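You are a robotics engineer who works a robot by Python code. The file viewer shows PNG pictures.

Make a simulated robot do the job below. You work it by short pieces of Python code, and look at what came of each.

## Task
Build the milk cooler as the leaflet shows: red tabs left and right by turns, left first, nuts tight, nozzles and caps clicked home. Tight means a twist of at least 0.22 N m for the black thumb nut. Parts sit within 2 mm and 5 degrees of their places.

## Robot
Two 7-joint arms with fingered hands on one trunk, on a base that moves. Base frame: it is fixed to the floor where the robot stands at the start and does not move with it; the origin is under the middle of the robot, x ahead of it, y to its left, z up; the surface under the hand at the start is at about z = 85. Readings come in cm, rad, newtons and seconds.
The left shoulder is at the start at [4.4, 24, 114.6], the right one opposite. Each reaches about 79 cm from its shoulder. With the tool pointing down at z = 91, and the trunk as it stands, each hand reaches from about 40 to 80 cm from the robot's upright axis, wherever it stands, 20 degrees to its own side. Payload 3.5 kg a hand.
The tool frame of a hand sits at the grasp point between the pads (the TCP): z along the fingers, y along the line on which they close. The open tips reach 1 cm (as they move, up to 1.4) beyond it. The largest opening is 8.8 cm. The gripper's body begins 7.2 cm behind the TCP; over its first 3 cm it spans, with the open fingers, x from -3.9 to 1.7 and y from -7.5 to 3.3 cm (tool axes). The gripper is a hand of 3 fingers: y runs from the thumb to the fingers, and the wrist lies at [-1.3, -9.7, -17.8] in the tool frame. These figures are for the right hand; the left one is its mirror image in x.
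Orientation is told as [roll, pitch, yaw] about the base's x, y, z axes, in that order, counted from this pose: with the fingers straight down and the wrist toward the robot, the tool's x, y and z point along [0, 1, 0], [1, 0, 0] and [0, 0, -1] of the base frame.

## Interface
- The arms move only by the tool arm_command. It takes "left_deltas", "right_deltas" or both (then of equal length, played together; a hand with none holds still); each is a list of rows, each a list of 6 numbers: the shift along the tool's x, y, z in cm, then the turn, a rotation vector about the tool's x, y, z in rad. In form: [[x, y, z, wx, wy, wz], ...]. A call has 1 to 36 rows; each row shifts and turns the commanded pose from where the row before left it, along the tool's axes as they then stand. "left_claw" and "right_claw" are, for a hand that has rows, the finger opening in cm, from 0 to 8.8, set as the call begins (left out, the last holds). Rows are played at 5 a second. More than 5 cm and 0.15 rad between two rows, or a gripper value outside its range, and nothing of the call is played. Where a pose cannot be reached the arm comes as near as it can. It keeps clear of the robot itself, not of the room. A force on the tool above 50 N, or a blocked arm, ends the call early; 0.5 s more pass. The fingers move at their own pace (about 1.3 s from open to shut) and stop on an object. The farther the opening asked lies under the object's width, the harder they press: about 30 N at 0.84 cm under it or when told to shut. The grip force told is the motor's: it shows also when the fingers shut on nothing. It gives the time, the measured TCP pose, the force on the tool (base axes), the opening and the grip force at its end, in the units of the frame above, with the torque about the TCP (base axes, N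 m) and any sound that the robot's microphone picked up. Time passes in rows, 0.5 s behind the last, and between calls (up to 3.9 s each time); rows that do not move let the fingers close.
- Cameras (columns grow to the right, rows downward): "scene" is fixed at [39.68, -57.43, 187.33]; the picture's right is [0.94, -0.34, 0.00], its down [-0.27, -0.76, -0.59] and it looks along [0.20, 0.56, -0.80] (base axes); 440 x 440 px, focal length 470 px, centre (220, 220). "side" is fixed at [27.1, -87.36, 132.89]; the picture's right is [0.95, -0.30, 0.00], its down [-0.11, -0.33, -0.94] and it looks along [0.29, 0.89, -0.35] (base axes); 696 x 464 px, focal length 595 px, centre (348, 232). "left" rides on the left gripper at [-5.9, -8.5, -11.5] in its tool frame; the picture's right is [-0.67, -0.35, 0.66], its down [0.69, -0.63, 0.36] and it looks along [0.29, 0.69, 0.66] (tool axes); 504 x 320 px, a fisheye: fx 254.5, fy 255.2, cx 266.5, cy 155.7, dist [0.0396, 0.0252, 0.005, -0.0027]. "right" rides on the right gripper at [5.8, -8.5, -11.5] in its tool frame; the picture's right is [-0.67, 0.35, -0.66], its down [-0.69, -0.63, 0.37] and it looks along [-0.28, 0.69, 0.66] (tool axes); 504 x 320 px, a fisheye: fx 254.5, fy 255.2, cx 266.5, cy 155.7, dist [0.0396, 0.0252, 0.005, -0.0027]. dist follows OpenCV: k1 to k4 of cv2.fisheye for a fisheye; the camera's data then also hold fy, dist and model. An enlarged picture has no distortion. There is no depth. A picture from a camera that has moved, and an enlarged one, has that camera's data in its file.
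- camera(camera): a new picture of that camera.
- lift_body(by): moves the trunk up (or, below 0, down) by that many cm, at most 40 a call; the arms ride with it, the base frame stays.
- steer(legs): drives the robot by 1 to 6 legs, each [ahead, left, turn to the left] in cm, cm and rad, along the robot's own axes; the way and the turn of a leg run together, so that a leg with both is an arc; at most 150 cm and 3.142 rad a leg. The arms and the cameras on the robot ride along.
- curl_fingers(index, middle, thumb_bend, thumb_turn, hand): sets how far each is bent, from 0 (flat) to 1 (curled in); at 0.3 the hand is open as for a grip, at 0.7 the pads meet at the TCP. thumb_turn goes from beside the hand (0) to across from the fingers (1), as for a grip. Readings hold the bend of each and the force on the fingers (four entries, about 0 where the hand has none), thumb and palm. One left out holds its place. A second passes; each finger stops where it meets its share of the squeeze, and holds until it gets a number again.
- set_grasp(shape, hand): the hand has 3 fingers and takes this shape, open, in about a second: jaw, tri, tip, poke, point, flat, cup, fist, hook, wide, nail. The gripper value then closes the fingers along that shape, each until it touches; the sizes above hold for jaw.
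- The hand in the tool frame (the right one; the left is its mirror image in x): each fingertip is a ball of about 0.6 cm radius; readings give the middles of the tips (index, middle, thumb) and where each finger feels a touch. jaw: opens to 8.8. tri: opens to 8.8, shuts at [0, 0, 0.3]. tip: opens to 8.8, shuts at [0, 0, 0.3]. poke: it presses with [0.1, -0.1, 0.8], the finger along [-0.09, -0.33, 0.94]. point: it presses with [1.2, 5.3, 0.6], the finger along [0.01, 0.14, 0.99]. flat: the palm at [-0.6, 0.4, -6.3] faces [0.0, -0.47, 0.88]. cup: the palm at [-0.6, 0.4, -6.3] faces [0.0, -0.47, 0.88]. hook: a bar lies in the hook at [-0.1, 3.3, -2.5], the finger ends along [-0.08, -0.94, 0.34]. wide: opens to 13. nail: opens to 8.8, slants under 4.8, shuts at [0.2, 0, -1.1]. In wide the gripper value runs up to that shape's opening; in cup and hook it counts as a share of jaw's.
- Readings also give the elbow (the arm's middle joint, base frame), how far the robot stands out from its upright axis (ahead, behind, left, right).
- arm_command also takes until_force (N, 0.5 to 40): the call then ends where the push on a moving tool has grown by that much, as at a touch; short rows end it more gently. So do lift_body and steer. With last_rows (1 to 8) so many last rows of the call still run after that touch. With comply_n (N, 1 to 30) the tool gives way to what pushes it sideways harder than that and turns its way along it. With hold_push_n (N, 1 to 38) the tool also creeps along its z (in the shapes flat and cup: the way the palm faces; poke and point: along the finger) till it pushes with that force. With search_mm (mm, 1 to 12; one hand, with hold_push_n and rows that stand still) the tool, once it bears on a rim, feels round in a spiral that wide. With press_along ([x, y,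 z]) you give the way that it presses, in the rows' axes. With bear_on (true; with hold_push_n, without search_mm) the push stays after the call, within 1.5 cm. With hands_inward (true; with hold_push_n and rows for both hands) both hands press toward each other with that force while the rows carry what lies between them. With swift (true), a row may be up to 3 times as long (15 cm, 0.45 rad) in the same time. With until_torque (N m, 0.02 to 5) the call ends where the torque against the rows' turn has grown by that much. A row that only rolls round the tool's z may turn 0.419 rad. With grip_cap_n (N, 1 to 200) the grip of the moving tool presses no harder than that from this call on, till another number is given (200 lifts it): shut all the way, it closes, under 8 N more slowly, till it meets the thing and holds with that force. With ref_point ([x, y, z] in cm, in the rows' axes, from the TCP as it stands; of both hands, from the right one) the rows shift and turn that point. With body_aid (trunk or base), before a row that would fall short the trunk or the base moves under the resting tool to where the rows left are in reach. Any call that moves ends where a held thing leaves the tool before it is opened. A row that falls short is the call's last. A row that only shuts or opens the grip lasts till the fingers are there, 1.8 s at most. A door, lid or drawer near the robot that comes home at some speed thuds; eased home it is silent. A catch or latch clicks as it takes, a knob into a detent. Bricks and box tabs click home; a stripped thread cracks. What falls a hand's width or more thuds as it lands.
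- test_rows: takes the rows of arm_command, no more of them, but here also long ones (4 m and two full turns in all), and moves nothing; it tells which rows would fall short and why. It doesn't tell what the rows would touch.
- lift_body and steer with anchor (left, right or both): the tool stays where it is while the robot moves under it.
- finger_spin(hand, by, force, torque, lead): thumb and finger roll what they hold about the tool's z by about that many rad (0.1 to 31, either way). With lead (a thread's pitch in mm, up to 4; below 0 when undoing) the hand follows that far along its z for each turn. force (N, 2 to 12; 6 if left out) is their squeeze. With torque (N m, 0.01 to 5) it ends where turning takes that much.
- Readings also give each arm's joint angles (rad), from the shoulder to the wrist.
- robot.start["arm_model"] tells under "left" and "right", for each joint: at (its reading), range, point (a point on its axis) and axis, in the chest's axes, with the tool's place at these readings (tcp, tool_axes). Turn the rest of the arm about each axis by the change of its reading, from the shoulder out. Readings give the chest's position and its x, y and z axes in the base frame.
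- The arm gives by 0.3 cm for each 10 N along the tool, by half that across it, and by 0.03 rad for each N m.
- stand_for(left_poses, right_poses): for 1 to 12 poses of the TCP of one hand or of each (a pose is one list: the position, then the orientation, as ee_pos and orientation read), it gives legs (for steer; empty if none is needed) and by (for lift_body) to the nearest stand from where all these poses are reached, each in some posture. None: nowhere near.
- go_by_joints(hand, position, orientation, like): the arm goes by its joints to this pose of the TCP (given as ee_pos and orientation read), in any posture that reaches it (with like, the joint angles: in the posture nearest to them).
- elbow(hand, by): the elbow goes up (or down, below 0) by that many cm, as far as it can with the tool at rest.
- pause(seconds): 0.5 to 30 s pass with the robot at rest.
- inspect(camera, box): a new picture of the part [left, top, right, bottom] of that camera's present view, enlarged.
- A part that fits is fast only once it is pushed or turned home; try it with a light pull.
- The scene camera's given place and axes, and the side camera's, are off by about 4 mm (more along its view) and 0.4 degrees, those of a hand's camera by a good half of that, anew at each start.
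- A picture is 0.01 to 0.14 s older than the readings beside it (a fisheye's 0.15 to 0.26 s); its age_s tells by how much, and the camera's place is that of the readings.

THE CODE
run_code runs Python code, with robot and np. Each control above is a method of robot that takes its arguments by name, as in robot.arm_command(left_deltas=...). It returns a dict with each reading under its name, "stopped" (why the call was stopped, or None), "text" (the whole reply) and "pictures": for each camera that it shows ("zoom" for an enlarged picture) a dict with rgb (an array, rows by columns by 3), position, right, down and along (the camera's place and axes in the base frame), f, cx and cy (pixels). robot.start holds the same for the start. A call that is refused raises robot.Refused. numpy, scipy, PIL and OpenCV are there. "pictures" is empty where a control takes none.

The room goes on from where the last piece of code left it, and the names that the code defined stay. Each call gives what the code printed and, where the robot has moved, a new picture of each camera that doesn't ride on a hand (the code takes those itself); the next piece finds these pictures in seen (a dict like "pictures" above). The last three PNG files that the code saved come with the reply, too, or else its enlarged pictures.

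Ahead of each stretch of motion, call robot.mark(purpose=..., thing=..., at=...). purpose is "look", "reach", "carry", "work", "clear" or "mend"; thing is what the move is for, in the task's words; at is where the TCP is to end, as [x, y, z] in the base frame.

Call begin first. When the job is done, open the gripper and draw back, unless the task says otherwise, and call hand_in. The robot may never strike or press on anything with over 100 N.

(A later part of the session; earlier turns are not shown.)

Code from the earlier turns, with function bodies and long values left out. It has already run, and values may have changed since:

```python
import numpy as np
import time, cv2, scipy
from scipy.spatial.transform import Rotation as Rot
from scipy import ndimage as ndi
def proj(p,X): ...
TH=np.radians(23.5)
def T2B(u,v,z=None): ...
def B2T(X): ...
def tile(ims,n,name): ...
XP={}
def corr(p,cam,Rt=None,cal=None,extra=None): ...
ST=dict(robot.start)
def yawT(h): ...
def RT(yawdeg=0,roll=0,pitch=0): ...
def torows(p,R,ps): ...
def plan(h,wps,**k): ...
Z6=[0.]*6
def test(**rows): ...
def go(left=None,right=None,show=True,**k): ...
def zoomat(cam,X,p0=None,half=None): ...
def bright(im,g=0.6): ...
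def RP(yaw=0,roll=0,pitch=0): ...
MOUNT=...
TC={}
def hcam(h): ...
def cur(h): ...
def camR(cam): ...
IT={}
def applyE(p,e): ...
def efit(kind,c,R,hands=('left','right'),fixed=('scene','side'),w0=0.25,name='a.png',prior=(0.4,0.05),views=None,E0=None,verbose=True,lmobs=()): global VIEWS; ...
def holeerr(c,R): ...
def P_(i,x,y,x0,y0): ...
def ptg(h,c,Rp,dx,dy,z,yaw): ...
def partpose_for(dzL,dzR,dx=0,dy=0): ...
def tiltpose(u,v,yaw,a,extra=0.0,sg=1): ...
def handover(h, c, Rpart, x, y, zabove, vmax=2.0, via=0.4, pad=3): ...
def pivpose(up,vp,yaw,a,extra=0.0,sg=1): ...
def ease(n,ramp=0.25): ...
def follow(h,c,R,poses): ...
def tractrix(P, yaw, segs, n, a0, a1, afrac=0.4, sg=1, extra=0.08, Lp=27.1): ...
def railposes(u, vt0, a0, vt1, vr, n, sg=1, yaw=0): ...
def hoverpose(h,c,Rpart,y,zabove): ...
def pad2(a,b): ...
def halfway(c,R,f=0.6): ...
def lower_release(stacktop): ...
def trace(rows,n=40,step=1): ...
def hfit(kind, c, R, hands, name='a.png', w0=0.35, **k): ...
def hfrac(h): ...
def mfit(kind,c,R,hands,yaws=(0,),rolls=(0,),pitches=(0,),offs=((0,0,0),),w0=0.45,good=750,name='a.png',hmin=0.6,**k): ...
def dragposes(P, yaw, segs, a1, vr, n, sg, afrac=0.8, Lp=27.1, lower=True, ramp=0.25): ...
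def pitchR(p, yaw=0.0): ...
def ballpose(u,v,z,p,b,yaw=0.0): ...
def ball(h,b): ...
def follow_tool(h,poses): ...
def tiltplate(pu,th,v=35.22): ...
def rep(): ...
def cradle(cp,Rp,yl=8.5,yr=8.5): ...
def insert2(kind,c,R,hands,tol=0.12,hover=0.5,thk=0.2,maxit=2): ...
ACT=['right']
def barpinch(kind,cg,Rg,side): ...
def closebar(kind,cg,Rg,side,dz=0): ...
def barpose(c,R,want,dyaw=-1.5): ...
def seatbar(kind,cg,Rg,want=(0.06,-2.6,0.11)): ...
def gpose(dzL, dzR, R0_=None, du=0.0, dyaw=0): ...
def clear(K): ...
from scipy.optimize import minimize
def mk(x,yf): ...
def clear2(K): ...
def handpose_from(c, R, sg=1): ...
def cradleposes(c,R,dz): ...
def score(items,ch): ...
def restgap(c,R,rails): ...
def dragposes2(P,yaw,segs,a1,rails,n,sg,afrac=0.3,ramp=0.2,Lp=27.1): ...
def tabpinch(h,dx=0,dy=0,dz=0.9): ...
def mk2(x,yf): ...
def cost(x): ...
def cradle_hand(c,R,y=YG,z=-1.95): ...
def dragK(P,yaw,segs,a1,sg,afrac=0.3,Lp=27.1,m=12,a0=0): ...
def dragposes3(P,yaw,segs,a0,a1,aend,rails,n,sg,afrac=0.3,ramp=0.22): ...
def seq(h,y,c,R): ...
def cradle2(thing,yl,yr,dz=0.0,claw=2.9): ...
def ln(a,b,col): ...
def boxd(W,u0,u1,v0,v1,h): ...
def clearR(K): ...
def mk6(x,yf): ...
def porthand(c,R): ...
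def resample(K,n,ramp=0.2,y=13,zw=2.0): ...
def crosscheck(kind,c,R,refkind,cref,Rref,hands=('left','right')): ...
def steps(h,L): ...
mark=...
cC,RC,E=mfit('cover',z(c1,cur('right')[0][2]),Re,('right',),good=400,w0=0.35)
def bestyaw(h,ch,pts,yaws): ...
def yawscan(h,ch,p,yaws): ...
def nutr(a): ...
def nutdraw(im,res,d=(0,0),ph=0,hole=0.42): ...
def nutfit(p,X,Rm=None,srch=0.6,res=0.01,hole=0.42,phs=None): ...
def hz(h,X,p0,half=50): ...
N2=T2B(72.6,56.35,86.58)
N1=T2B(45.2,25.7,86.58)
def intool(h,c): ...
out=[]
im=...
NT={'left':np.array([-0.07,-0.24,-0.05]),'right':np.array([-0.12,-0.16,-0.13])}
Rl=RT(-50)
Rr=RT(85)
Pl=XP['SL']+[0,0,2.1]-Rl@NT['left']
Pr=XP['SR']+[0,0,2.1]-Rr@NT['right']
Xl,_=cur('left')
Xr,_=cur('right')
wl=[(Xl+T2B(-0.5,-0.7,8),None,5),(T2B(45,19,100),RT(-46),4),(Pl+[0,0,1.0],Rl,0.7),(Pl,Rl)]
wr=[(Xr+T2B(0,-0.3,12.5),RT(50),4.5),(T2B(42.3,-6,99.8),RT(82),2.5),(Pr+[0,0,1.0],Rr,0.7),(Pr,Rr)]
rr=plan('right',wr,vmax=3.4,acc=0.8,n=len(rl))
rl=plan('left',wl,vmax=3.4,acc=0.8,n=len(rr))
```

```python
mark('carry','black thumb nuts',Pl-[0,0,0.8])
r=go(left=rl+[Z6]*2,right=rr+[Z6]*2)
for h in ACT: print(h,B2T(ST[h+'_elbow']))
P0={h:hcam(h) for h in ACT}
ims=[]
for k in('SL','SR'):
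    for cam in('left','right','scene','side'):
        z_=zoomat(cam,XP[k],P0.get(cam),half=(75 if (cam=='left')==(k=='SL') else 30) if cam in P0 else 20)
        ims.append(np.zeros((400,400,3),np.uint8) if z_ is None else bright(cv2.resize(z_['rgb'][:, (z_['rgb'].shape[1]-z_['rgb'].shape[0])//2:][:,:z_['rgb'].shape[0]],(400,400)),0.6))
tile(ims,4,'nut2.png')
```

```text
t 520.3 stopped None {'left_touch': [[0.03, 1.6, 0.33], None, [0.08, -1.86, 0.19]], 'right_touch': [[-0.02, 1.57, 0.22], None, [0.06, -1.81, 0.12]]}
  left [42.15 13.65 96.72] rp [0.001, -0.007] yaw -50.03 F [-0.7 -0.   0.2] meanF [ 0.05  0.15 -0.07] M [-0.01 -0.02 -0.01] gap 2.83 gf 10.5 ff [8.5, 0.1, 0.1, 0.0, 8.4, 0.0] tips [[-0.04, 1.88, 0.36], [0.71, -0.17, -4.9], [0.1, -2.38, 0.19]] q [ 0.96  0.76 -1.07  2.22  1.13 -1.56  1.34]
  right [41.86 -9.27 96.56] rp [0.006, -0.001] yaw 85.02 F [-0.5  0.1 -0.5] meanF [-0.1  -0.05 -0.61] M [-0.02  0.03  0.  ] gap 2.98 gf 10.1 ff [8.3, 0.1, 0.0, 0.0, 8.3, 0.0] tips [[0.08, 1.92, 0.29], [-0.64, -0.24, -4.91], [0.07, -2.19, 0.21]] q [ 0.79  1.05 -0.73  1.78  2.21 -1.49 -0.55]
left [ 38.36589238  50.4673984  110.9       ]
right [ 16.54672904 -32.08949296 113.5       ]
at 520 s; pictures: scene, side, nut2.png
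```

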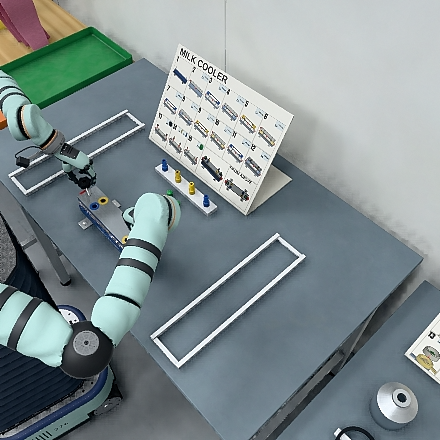

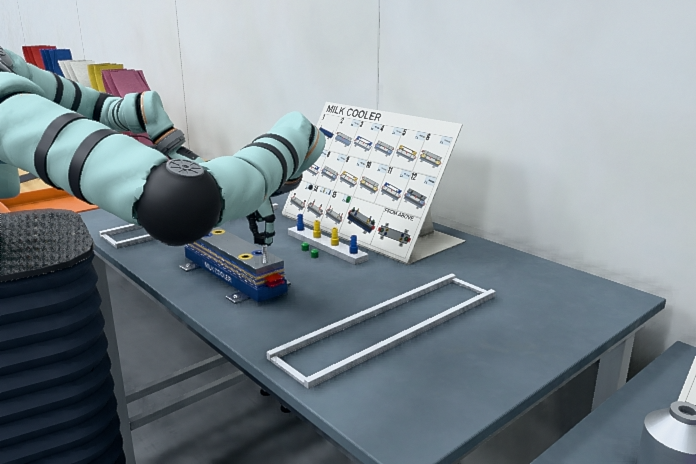

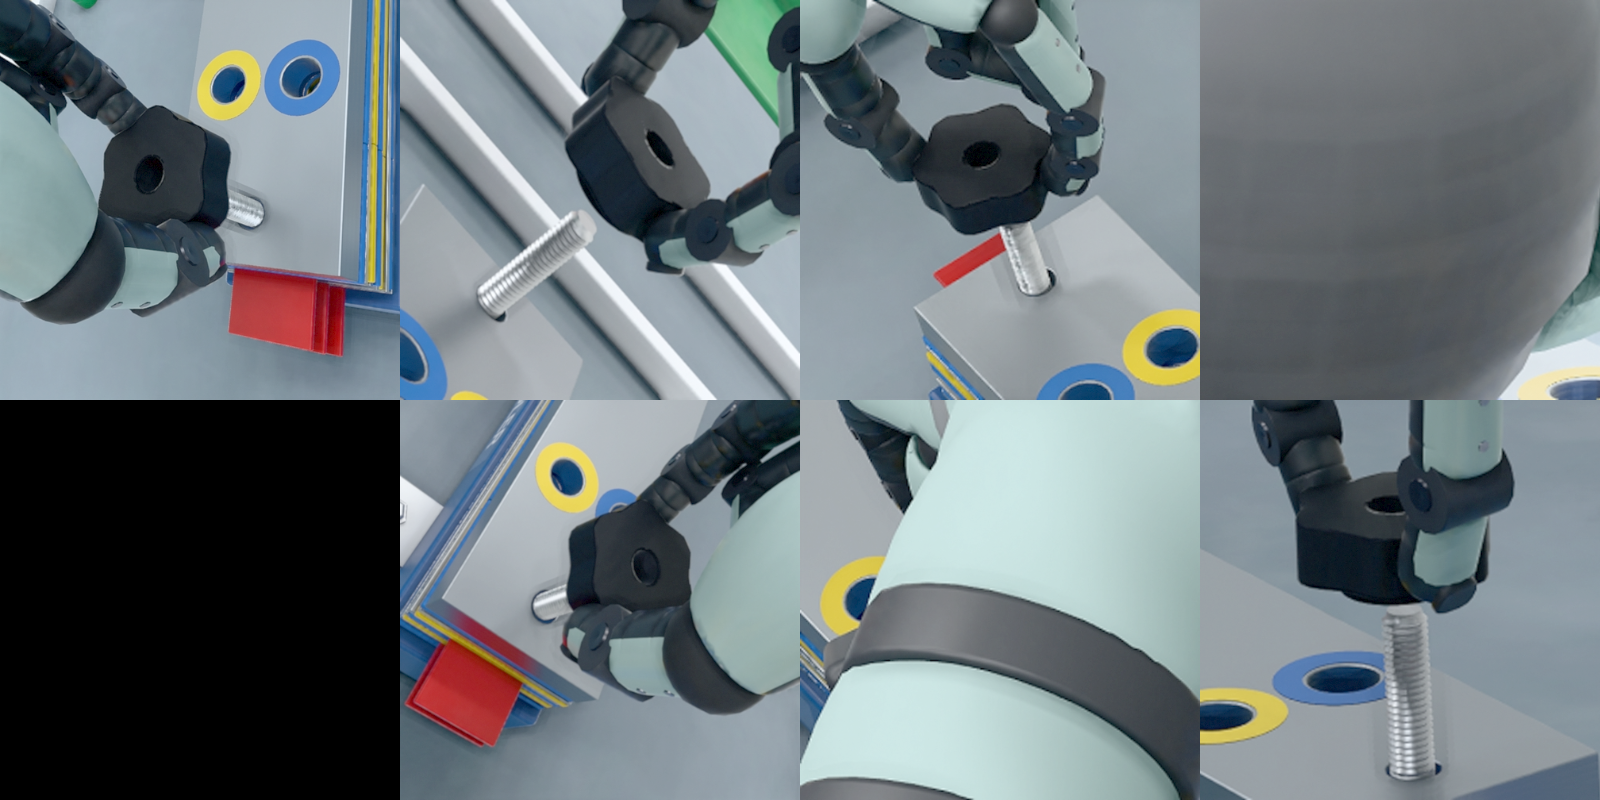

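View /workdir/runs/start0/nut2.png

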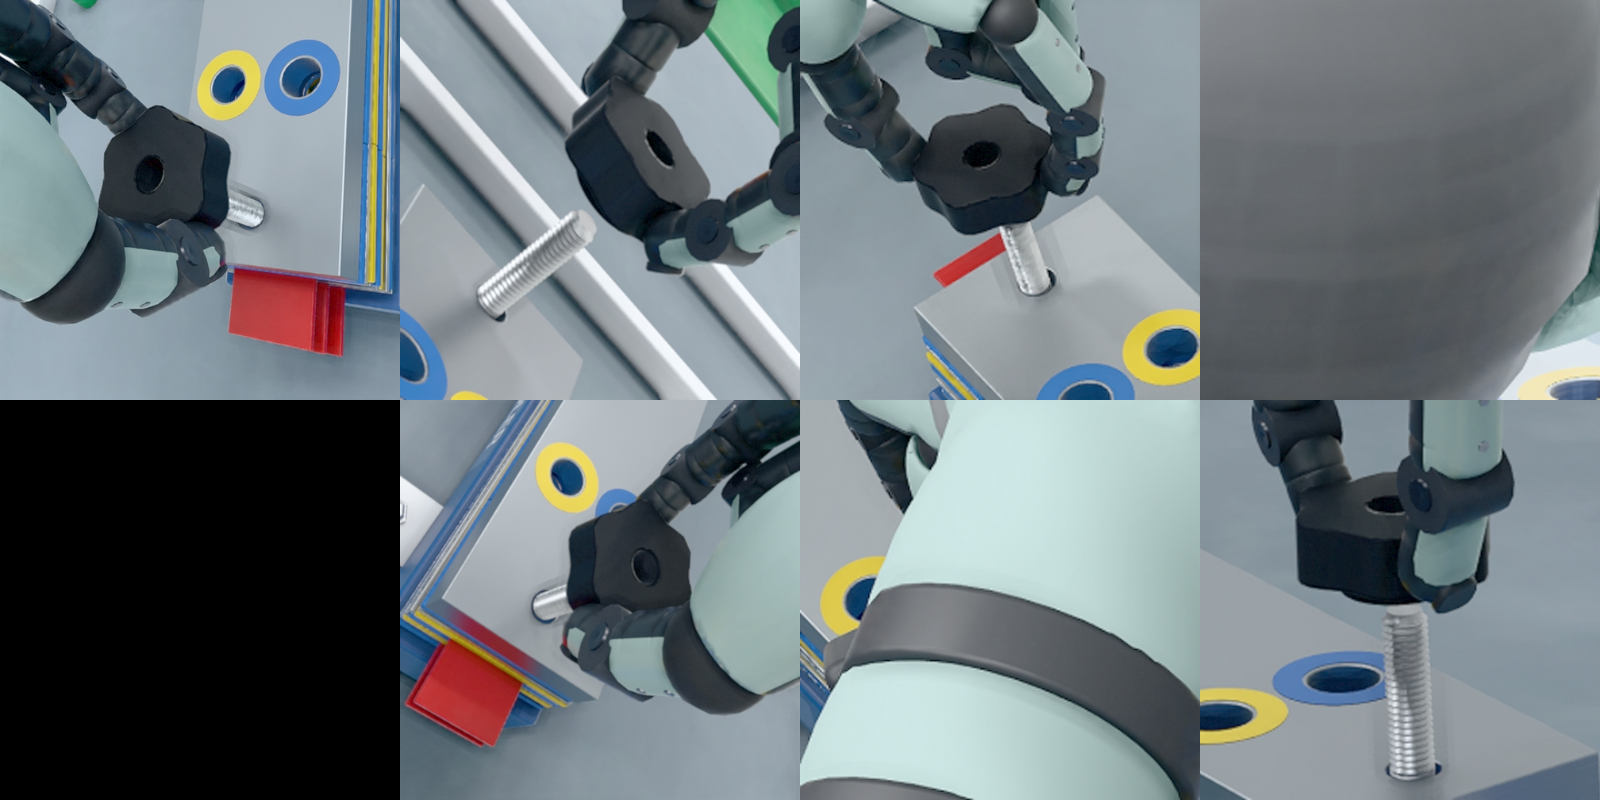

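```python
COV=(cC.copy(),RC.copy())
def covercal(hands=('left','right'),name='cal.png'):
    I0=dict(IT);c,R,E=efit('cover',COV[0],COV[1],hands=hands,w0=0.3,name=None,verbose=False)
    c,R,E=efit('cover',c,R,hands=hands,w0=0.1,views=VIEWS,name=name,E0=E,verbose=True);IT.update(I0);return c,R,E
c,R,E=covercal();print({h:E[h].round(3) for h in E})
from scipy.optimize import minimize
def gradims(p):
    f=np.log(p['rgb'].astype(np.float32).mean(-1)+8);return ndi.gaussian_filter(f,1.3,order=(0,1)),ndi.gaussian_filter(f,1.3,order=(1,0))
def nutpts(c,R,campos):
    a=np.linspace(0,2*np.pi,96,endpoint=False);L=[]
    def ring(r,z,aa): 
        P=np.stack([r(aa)*np.cos(aa),r(aa)*np.sin(aa),np.full(len(aa),z)],1);b=aa+0.01
        Q=np.stack([r(b)*np.cos(b),r(b)*np.sin(b),np.full(len(aa),z)],1);return c+P@R.T,c+Q@R.T
    rr=lambda x:1.655+0.125*np.cos(6*x)
    L.append(ring(rr,0,a));L.append(ring(lambda x:0.43+0*x,0,a[::3]))
    d=R.T@(campos-c);m=np.cos(a-np.arctan2(d[1],d[0]))>0.25
    L.append(ring(rr,-1.1,a[m]))
    return np.vstack([l[0] for l in L]),np.vstack([l[1] for l in L])
def nutscore(c,R,V):
    s=0
    for p,(gx,gy) in V:
        P,Q=nutpts(c,R,p['position']);uv=proj(p,P)-0.5;t=proj(p,Q)-0.5-uv;t/=np.linalg.norm(t,axis=1)[:,None]
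        g=ndi.map_coordinates(gx,[uv[:,1],uv[:,0]],order=1)*t[:,1]-ndi.map_coordinates(gy,[uv[:,1],uv[:,0]],order=1)*t[:,0]
        s+=np.sqrt(np.abs(g)).mean()
    return s
def nut3d(ps,c,ph,tilt=True):
    V=[(p,gradims(p)) for p in ps];R=RP(ph);best=None
    f=lambda x:-nutscore(c+x[:3],Rot.from_rotvec(x[3:]*[0.5*tilt,0.5*tilt,0.5]).as_matrix()@R,V)
    rng=np.random.default_rng(0);X0=rng.normal(size=(1500,6))*[.14,.14,.14,.06,.06,.12];S=np.array([f(x) for x in X0])
    for x in X0[np.argsort(S)[:6]]:
        o=minimize(f,x,method='Nelder-Mead',options=dict(initial_simplex=np.vstack([x,x+0.05*np.eye(6)]),maxiter=500,xatol=2e-3,fatol=1e-4))
        if best is None or o.fun<best.fun: best=o
    x=best.x;c2=c+x[:3];R2=Rot.from_rotvec(x[3:]*[0.5*tilt,0.5*tilt,0.5]).as_matrix()@R;out=[]
    for p in ps:
        im=bright(p['rgb'],0.55).copy()
        for q in proj(p,nutpts(c2,R2,p['position'])[0])-0.5: cv2.circle(im,(int(round(q[0])),int(round(q[1]))),1,(255,0,0),-1)
        k=STUD
        for q in proj(p,np.array([XP[k]+[0.3*np.cos(a),0.3*np.sin(a),0] for a in np.arange(12)*np.pi/6]+[XP[k]+[0.4*np.cos(a),0.4*np.sin(a),-3.04] for a in np.arange(12)*np.pi/6]))-0.5: cv2.circle(im,(int(round(q[0])),int(round(q[1]))),1,(0,255,0),-1)
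        out.append(im)
    return c2,R2,out,-best.fun
def views_of(X,cams,E,own):
    ps=[]
    for cam in cams:
        if cam in('left','right'): ps.append(corr(zoomat(cam,X,P0[cam],half=62 if cam==own else 30),cam,camR(cam),extra=E[cam]))
        else: ps.append(corr(zoomat(cam,X),cam))
    return ps
out=[];NP={}
for h,STUD,cams,ph in(('left','SL',('left','right','scene'),-50+25.5),('right','SR',('right','side'),85+30.5)):
    X,Rh=cur(h);c0=X+Rh@NT[h]
    c2,R2,o,s=nut3d(views_of(c0-[0,0,1.6],cams,E,h),c0,ph);out+=o;NP[h]=(c2,R2)
    print(h,'top-stud',B2T(c2-XP[STUD]).round(3),'bottom-stud',B2T(c2-1.5*R2[:,2]-XP[STUD]).round(3),'axis',B2T(R2[:,2]).round(3),'intool',intool(h,c2).round(2),round(s,3))
tile(out,3,'nut3.png')
```

```text
Traceback (most recent call last):
  File "code264", line 5, in <module>
    c,R,E=covercal();print({h:E[h].round(3) for h in E})
          ~~~~~~~~^^
  File "code264", line 3, in covercal
    I0=dict(IT);c,R,E=efit('cover',COV[0],COV[1],hands=hands,w0=0.3,name=None,verbose=False)
                      ~~~~^^^^^^^^^^^^^^^^^^^^^^^^^^^^^^^^^^^^^^^^^^^^^^^^^^^^^^^^^^^^^^^^^^
TypeError: intool() takes 2 positional arguments but 4 were given
at 520 s; pictures: 2368_zoom.png, 2369_zoom.png, 2370_zoom.png
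```

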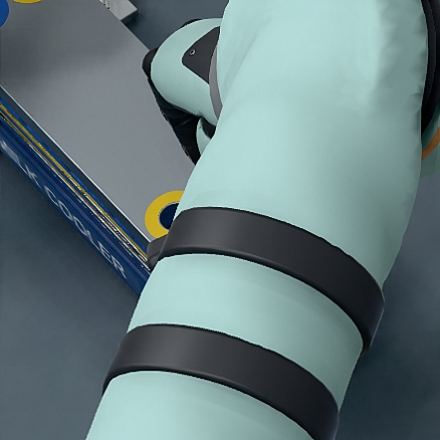

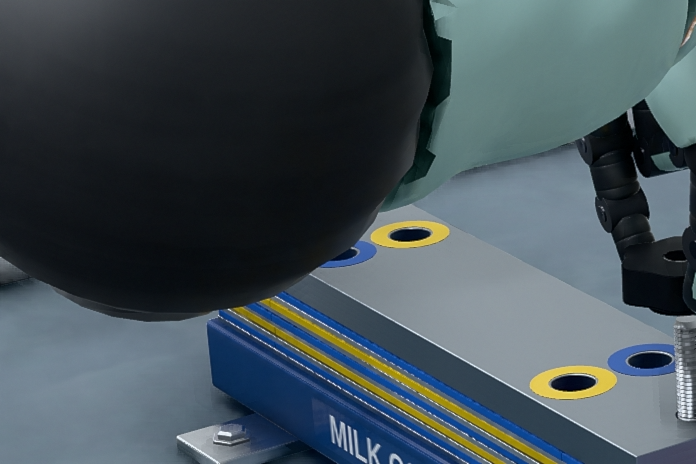

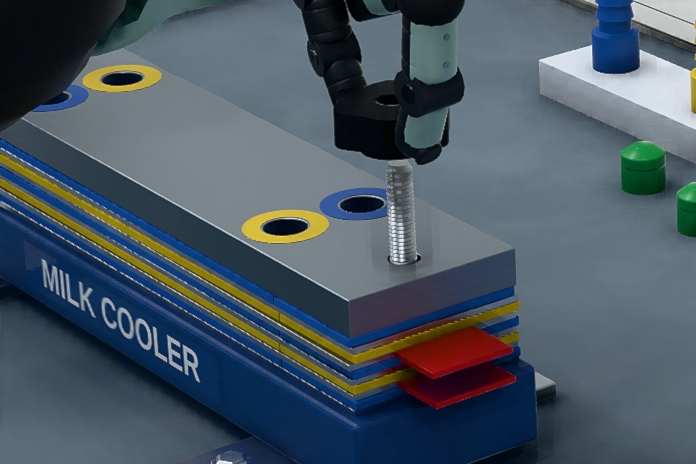

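```python
def intool(h,c,R,E):
    X,Rh=TC[h];cam=X+Rh@MOUNT[h][0];Re=Rot.from_rotvec(E[3:]).as_matrix()
    c2=cam+Re.T@(c-cam-E[:3]);R2=Re.T@R
    return Rh.T@(c2-X),Rh.T@R2
def ptool(h,c): X,R=cur(h);return R.T@(c-X)
for nm in('gradims','nutpts','nutscore','nut3d','views_of','NP','COV','hz'): print(nm,nm in globals(),end='; ')
c,R,E=covercal();print({h:E[h].round(3) for h in E})
from scipy.optimize import minimize
def n_grad(p):
    f=np.log(p['rgb'].astype(np.float32).mean(-1)+8);return ndi.gaussian_filter(f,1.3,order=(0,1)),ndi.gaussian_filter(f,1.3,order=(1,0))
def nutpts(c,R,campos):
    a=np.linspace(0,2*np.pi,96,endpoint=False);L=[]
    def ring(r,z,aa): 
        P=np.stack([r(aa)*np.cos(aa),r(aa)*np.sin(aa),np.full(len(aa),z)],1);b=aa+0.01
        Q=np.stack([r(b)*np.cos(b),r(b)*np.sin(b),np.full(len(aa),z)],1);return c+P@R.T,c+Q@R.T
    rr=lambda x:1.655+0.125*np.cos(6*x)
    L.append(ring(rr,0,a));L.append(ring(lambda x:0.43+0*x,0,a[::3]))
    d=R.T@(campos-c);m=np.cos(a-np.arctan2(d[1],d[0]))>0.25
    L.append(ring(rr,-1.1,a[m]))
    return np.vstack([l[0] for l in L]),np.vstack([l[1] for l in L])
def nutscore(c,R,V):
    s=0
    for p,(gx,gy) in V:
        P,Q=nutpts(c,R,p['position']);uv=proj(p,P)-0.5;t=proj(p,Q)-0.5-uv;t/=np.linalg.norm(t,axis=1)[:,None]
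        g=ndi.map_coordinates(gx,[uv[:,1],uv[:,0]],order=1)*t[:,1]-ndi.map_coordinates(gy,[uv[:,1],uv[:,0]],order=1)*t[:,0]
        s+=np.sqrt(np.abs(g)).mean()
    return s
def nut3d(ps,c,ph,tilt=True,sd=(.14,.14,.14,.06,.06,.12)):
    V=[(p,n_grad(p)) for p in ps];R=RP(ph);best=None
    f=lambda x:-nutscore(c+x[:3],Rot.from_rotvec(x[3:]*[0.5*tilt,0.5*tilt,0.5]).as_matrix()@R,V)
    rng=np.random.default_rng(0);X0=rng.normal(size=(1500,6))*sd;S=np.array([f(x) for x in X0])
    for x in X0[np.argsort(S)[:6]]:
        o=minimize(f,x,method='Nelder-Mead',options=dict(initial_simplex=np.vstack([x,x+0.05*np.eye(6)]),maxiter=500,xatol=2e-3,fatol=1e-4))
        if best is None or o.fun<best.fun: best=o
    x=best.x;c2=c+x[:3];R2=Rot.from_rotvec(x[3:]*[0.5*tilt,0.5*tilt,0.5]).as_matrix()@R;out=[]
    for p in ps:
        im=bright(p['rgb'],0.55).copy()
        for q in proj(p,nutpts(c2,R2,p['position'])[0])-0.5: cv2.circle(im,(int(round(q[0])),int(round(q[1]))),1,(255,0,0),-1)
        k=STUD
        for q in proj(p,np.array([XP[k]+[0.3*np.cos(a),0.3*np.sin(a),0] for a in np.arange(12)*np.pi/6]+[XP[k]+[0.4*np.cos(a),0.4*np.sin(a),-3.04] for a in np.arange(12)*np.pi/6]))-0.5: cv2.circle(im,(int(round(q[0])),int(round(q[1]))),1,(0,255,0),-1)
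        out.append(im)
    return c2,R2,out,-best.fun
def views_of(X,cams,E,own):
    ps=[]
    for cam in cams:
        if cam in('left','right'): ps.append(corr(zoomat(cam,X,P0[cam],half=62 if cam==own else 30),cam,camR(cam),extra=E[cam]))
        else: ps.append(corr(zoomat(cam,X),cam))
    return ps
out=[];NP={}
for h,STUD,cams,ph in(('left','SL',('left','right','scene'),-50+25.5),('right','SR',('right','side'),85+30.5)):
    X,Rh=cur(h);c0=X+Rh@NT[h]
    c2,R2,o,s=nut3d(views_of(c0-[0,0,1.6],cams,E,h),c0,ph);out+=o;NP[h]=(c2,R2)
    print(h,'top-stud',B2T(c2-XP[STUD]).round(3),'bottom-stud',B2T(c2-1.5*R2[:,2]-XP[STUD]).round(3),'axis',B2T(R2[:,2]).round(3),'intool',ptool(h,c2).round(2),round(s,3))
tile(out,3,'nut3.png')
```

```text
gradims False; nutpts False; nutscore False; nut3d False; views_of False; NP False; COV True; hz True; part [42.098  2.121 91.74 ] rpy [-0.01  0.08 -0.24] {'le+1': '171/250', 'le-1': '197/250', 'ri+1': '176/214', 'ri-1': '179/290', 'sc+1': '131/250', 'sc-1': '21/290', 'si+1': '53/250', 'si-1': '180/290'} sd [0.006 0.018 0.012] [0.04 0.08 0.03]
   left in tool [-7.271  8.787  4.958] tilt [ 0.37  0.23 49.8 ] true-read [-0.14 -0.1  -0.1 ] E [ 0.02 -0.14  0.08]
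   right in tool [ 0.558 11.381  4.815] tilt [ -0.11  -0.27 -85.22] true-read [-0.17 -0.   -0.02] E [0.03 0.14 0.11]
{'left': array([ 0.069, -0.119,  0.079, -0.   , -0.   , -0.   ]), 'right': array([-0.023,  0.14 ,  0.106, -0.   , -0.   ,  0.   ])}
left top-stud [-0.209  0.096  2.158] bottom-stud [-0.19   0.085  0.659] axis [-0.012  0.007  1.   ] intool [-0.2  -0.22 -0.21] 1.337
right top-stud [-0.112  0.036  1.932] bottom-stud [-0.156  0.024  0.433] axis [0.029 0.008 1.   ] intool [-0.06 -0.09 -0.15] 0.723
at 520 s; pictures: cal.png
```

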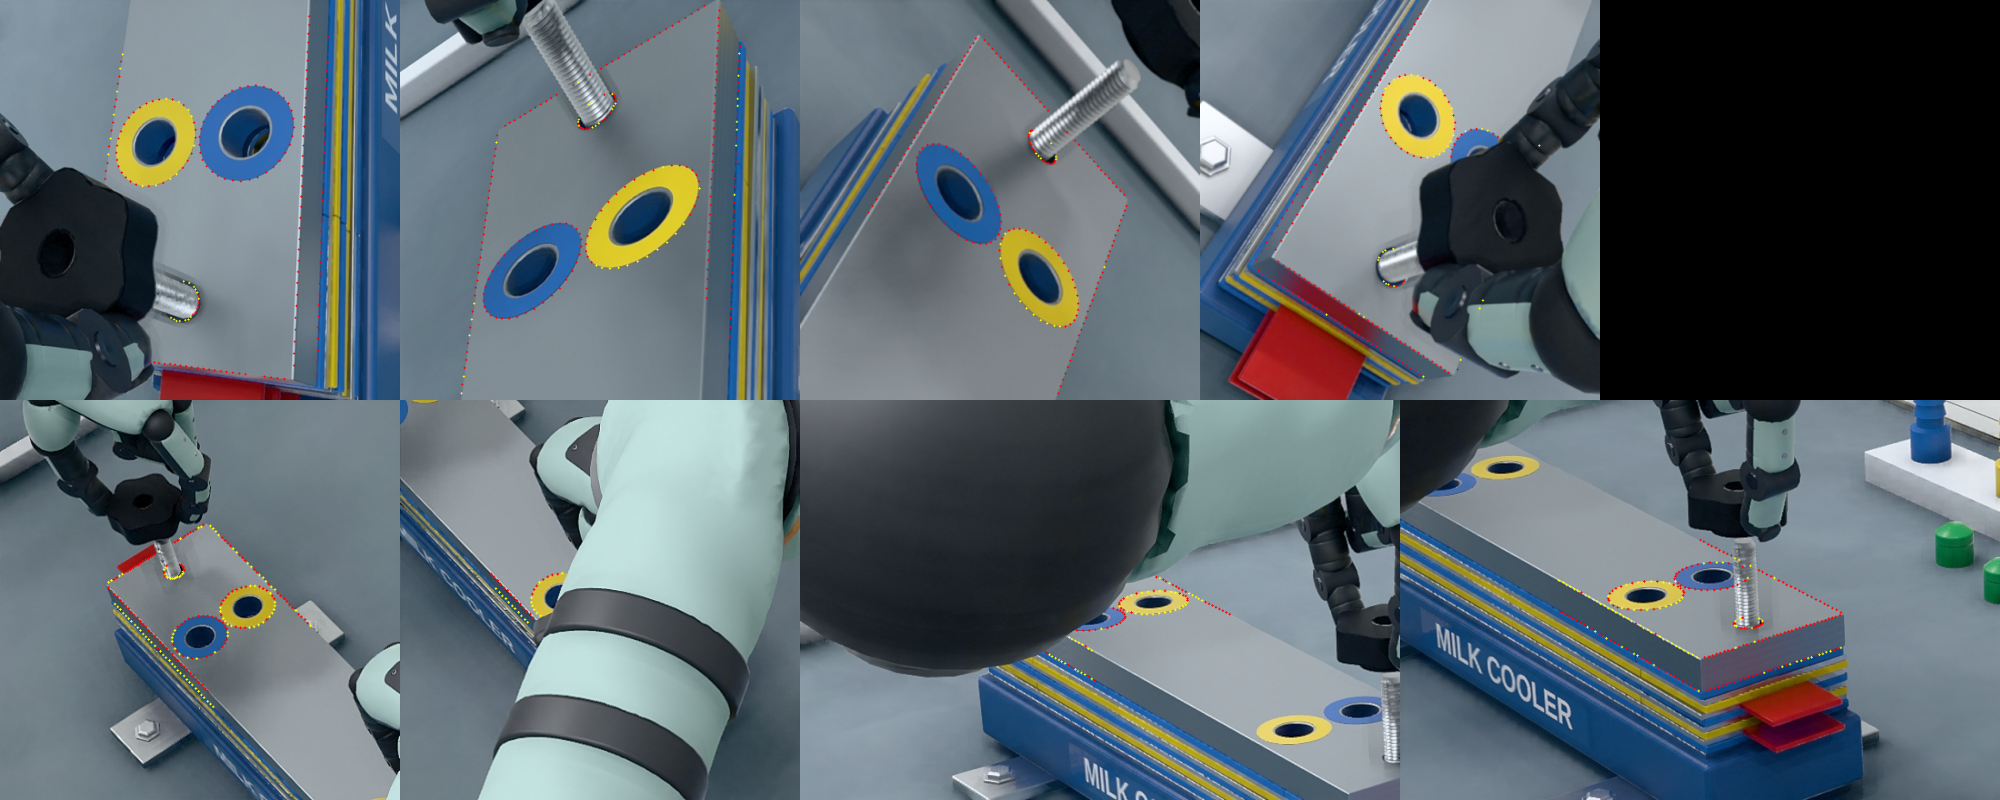

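View /workdir/runs/start0/nut3.png

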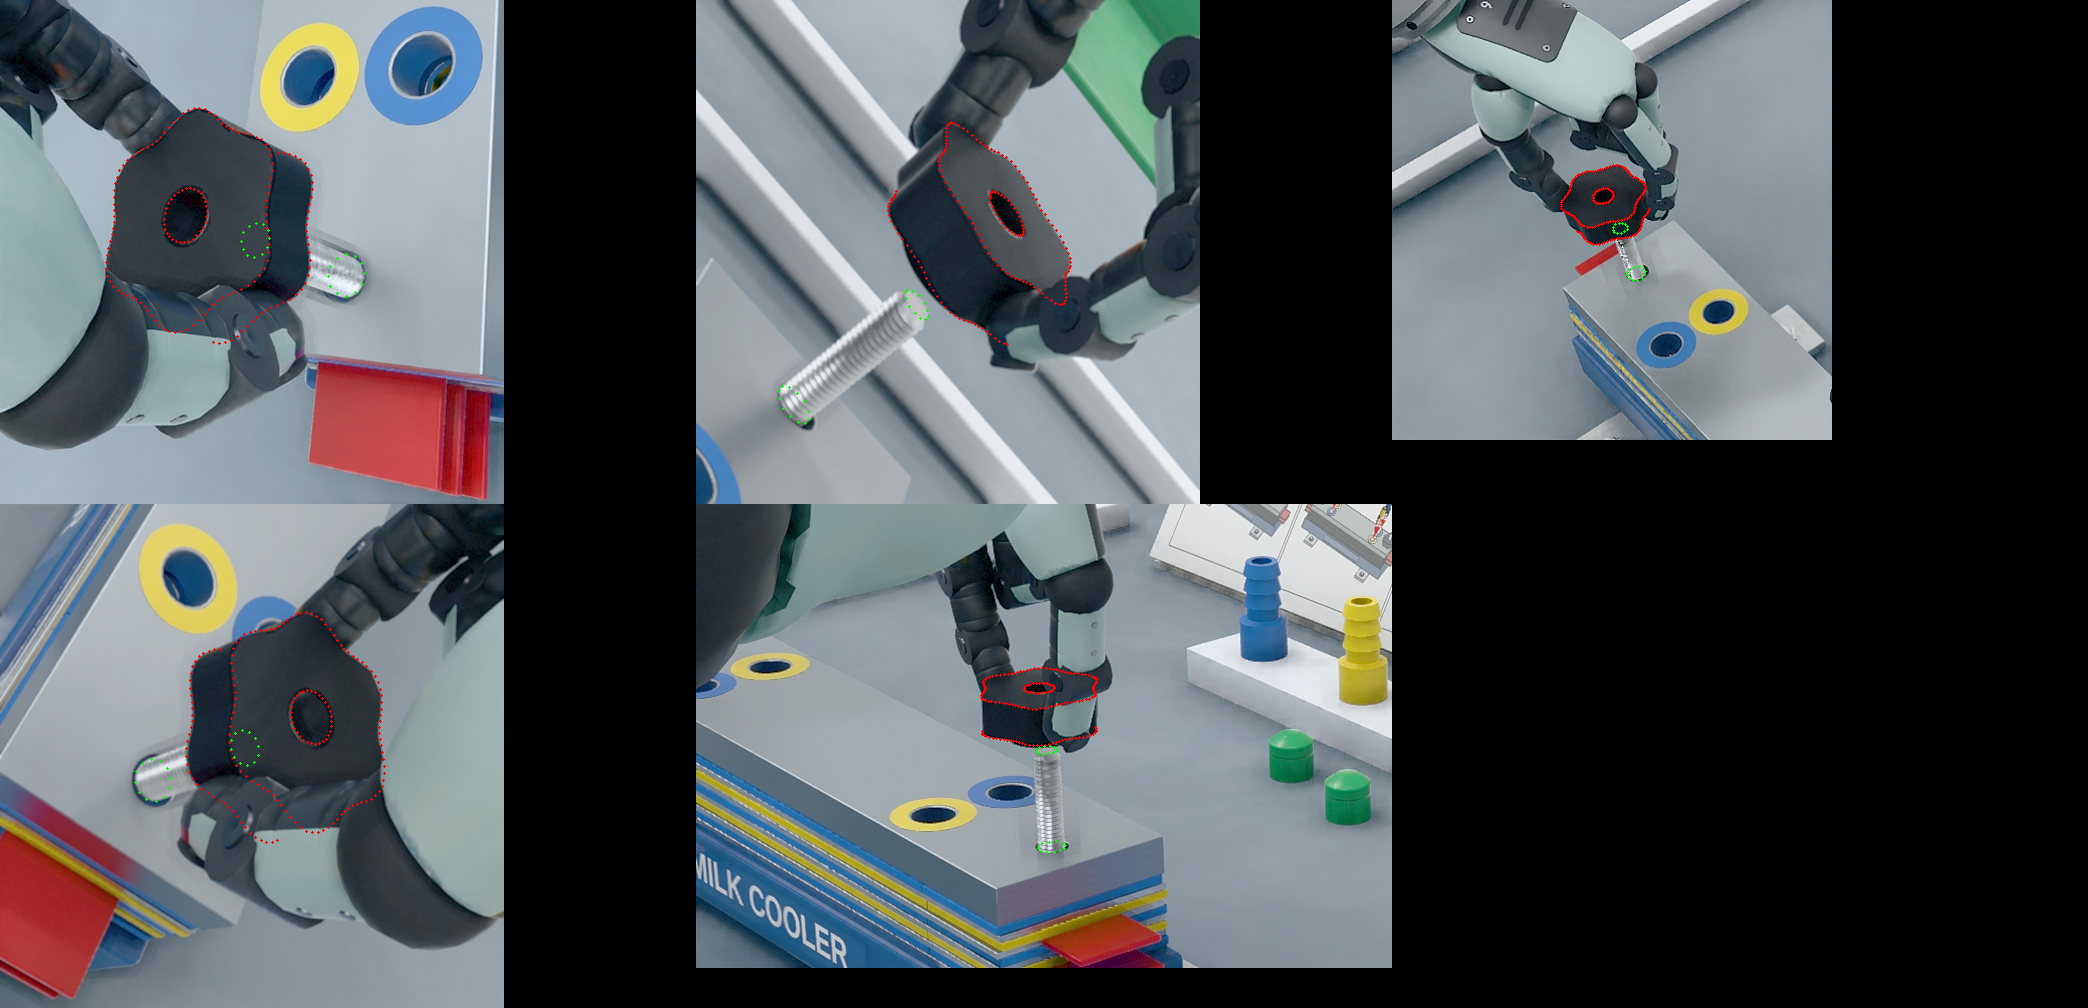

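```python
rows={}
for h,k in(('left','SL'),('right','SR')):
    c2,R2=NP[h];b=c2-1.5*R2[:,2];X,Rh=cur(h);d=XP[k]-b
    w=np.cross(R2[:,2],[0,0,1.])*0.7;Rc=Rot.from_rotvec(w).as_matrix()
    at=lambda dz:(b+d+[0,0,dz]+Rc@(X-b),Rc@Rh)
    rows[h]=torows(X,Rh,[at(0.35),at(0.2),at(0.08),at(-0.04),at(-0.16),at(-0.28)])+[Z6]*2
r=go(**rows,until_force=2.5)
def nutlook(hs=('left','right'),cams={'left':('left','right','scene'),'right':('right','side')},phs=None,name='nut3.png',tilt=True):
    global STUD,P0
    c,R,E=covercal(name='cal.png');P0={h:hcam(h) for h in('left','right')};out=[]
    for h in hs:
        STUD='SL' if h=='left' else 'SR';X,Rh=cur(h);c0=X+Rh@NT[h]
        ph=yawT(h)+({'left':25.5,'right':30.5}[h]) if phs is None else phs[h]
        c2,R2,o,s=nut3d(views_of(c0-[0,0,1.2],cams[h],E,h),c0,ph,tilt);out+=[cv2.resize(i[:,(i.shape[1]-i.shape[0])//2:][:,:i.shape[0]],(460,460)) for i in o];NP[h]=(c2,R2)
        print(h,'top-stud',B2T(c2-XP[STUD]).round(3),'bottom-stud',B2T(c2-1.5*R2[:,2]-XP[STUD]).round(3),'axis',B2T(R2[:,2]).round(3),'phase %.1f'%((np.degrees(np.arctan2(R2[1,0],R2[0,0])-TH))%60),'intool',ptool(h,c2).round(2),round(s,3))
    tile(out,3,name)
NT={'left':np.array([-0.15,-0.22,-0.18]),'right':np.array([-0.08,-0.12,-0.15])}
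nutlook()
```

```text
t 522.0 stopped None {'left_touch': [[0.07, 1.54, 0.33], None, [0.0, -1.91, 0.2]], 'right_touch': [[-0.01, 1.61, 0.3], None, [-0.06, -1.74, 0.25]]}
  left [42.27 13.42 95.66] rp [-0.001, 0.005] yaw -49.97 F [ 0.   0.  -0.4] meanF [-0.04  0.06 -0.23] M [0.01 0.02 0.02] gap 2.83 gf 9.8 ff [8.7, 0.1, 0.0, 0.1, 8.9, 0.1] tips [[-0.04, 1.88, 0.36], [0.71, -0.17, -4.9], [-0.01, -2.28, 0.15]] q [ 0.95  0.74 -1.08  2.2   1.12 -1.54  1.32]
  right [42.   -9.27 95.99] rp [-0.017, -0.004] yaw 85.08 F [-0.2  0.3 -0.7] meanF [0.11 0.43 0.01] M [ 0.02 -0.01  0.  ] gap 2.98 gf 10.2 ff [8.4, 0.0, 0.1, 0.0, 8.3, 0.0] tips [[0.08, 1.92, 0.29], [-0.64, -0.24, -4.91], [0.07, -2.19, 0.21]] q [ 0.77  1.04 -0.72  1.79  2.18 -1.47 -0.57]
part [42.097  2.117 91.743] rpy [-0.02  0.21 -0.24] {'le+1': '178/250', 'le-1': '200/232', 'ri+1': '176/215', 'ri-1': '174/290', 'sc+1': '131/250', 'sc-1': '25/290', 'si+1': '34/250', 'si-1': '167/290'} sd [0.006 0.019 0.013] [0.05 0.09 0.03]
   left in tool [-7.353  8.611  3.872] tilt [-1.000e-02 -6.000e-02  4.987e+01] true-read [-0.03  0.02 -0.05] E [ 0.06 -0.02  0.12]
   right in tool [ 0.847 11.385  4.305] tilt [ -0.17   1.18 -85.18] true-read [-0.13 -0.04  0.02] E [0.04 0.07 0.06]
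left top-stud [-0.012 -0.049  1.16 ] bottom-stud [-0.011 -0.052 -0.34 ] axis [-0.001  0.002  1.   ] phase 35.2 intool [-0.08 -0.24 -0.27] 1.327
right top-stud [0.088 0.019 1.374] bottom-stud [ 0.085  0.    -0.126] axis [0.002 0.013 1.   ] phase 53.1 intool [-0.12 -0.1  -0.16] 0.76
at 522 s; pictures: scene, side, cal.png, nut3.png
```

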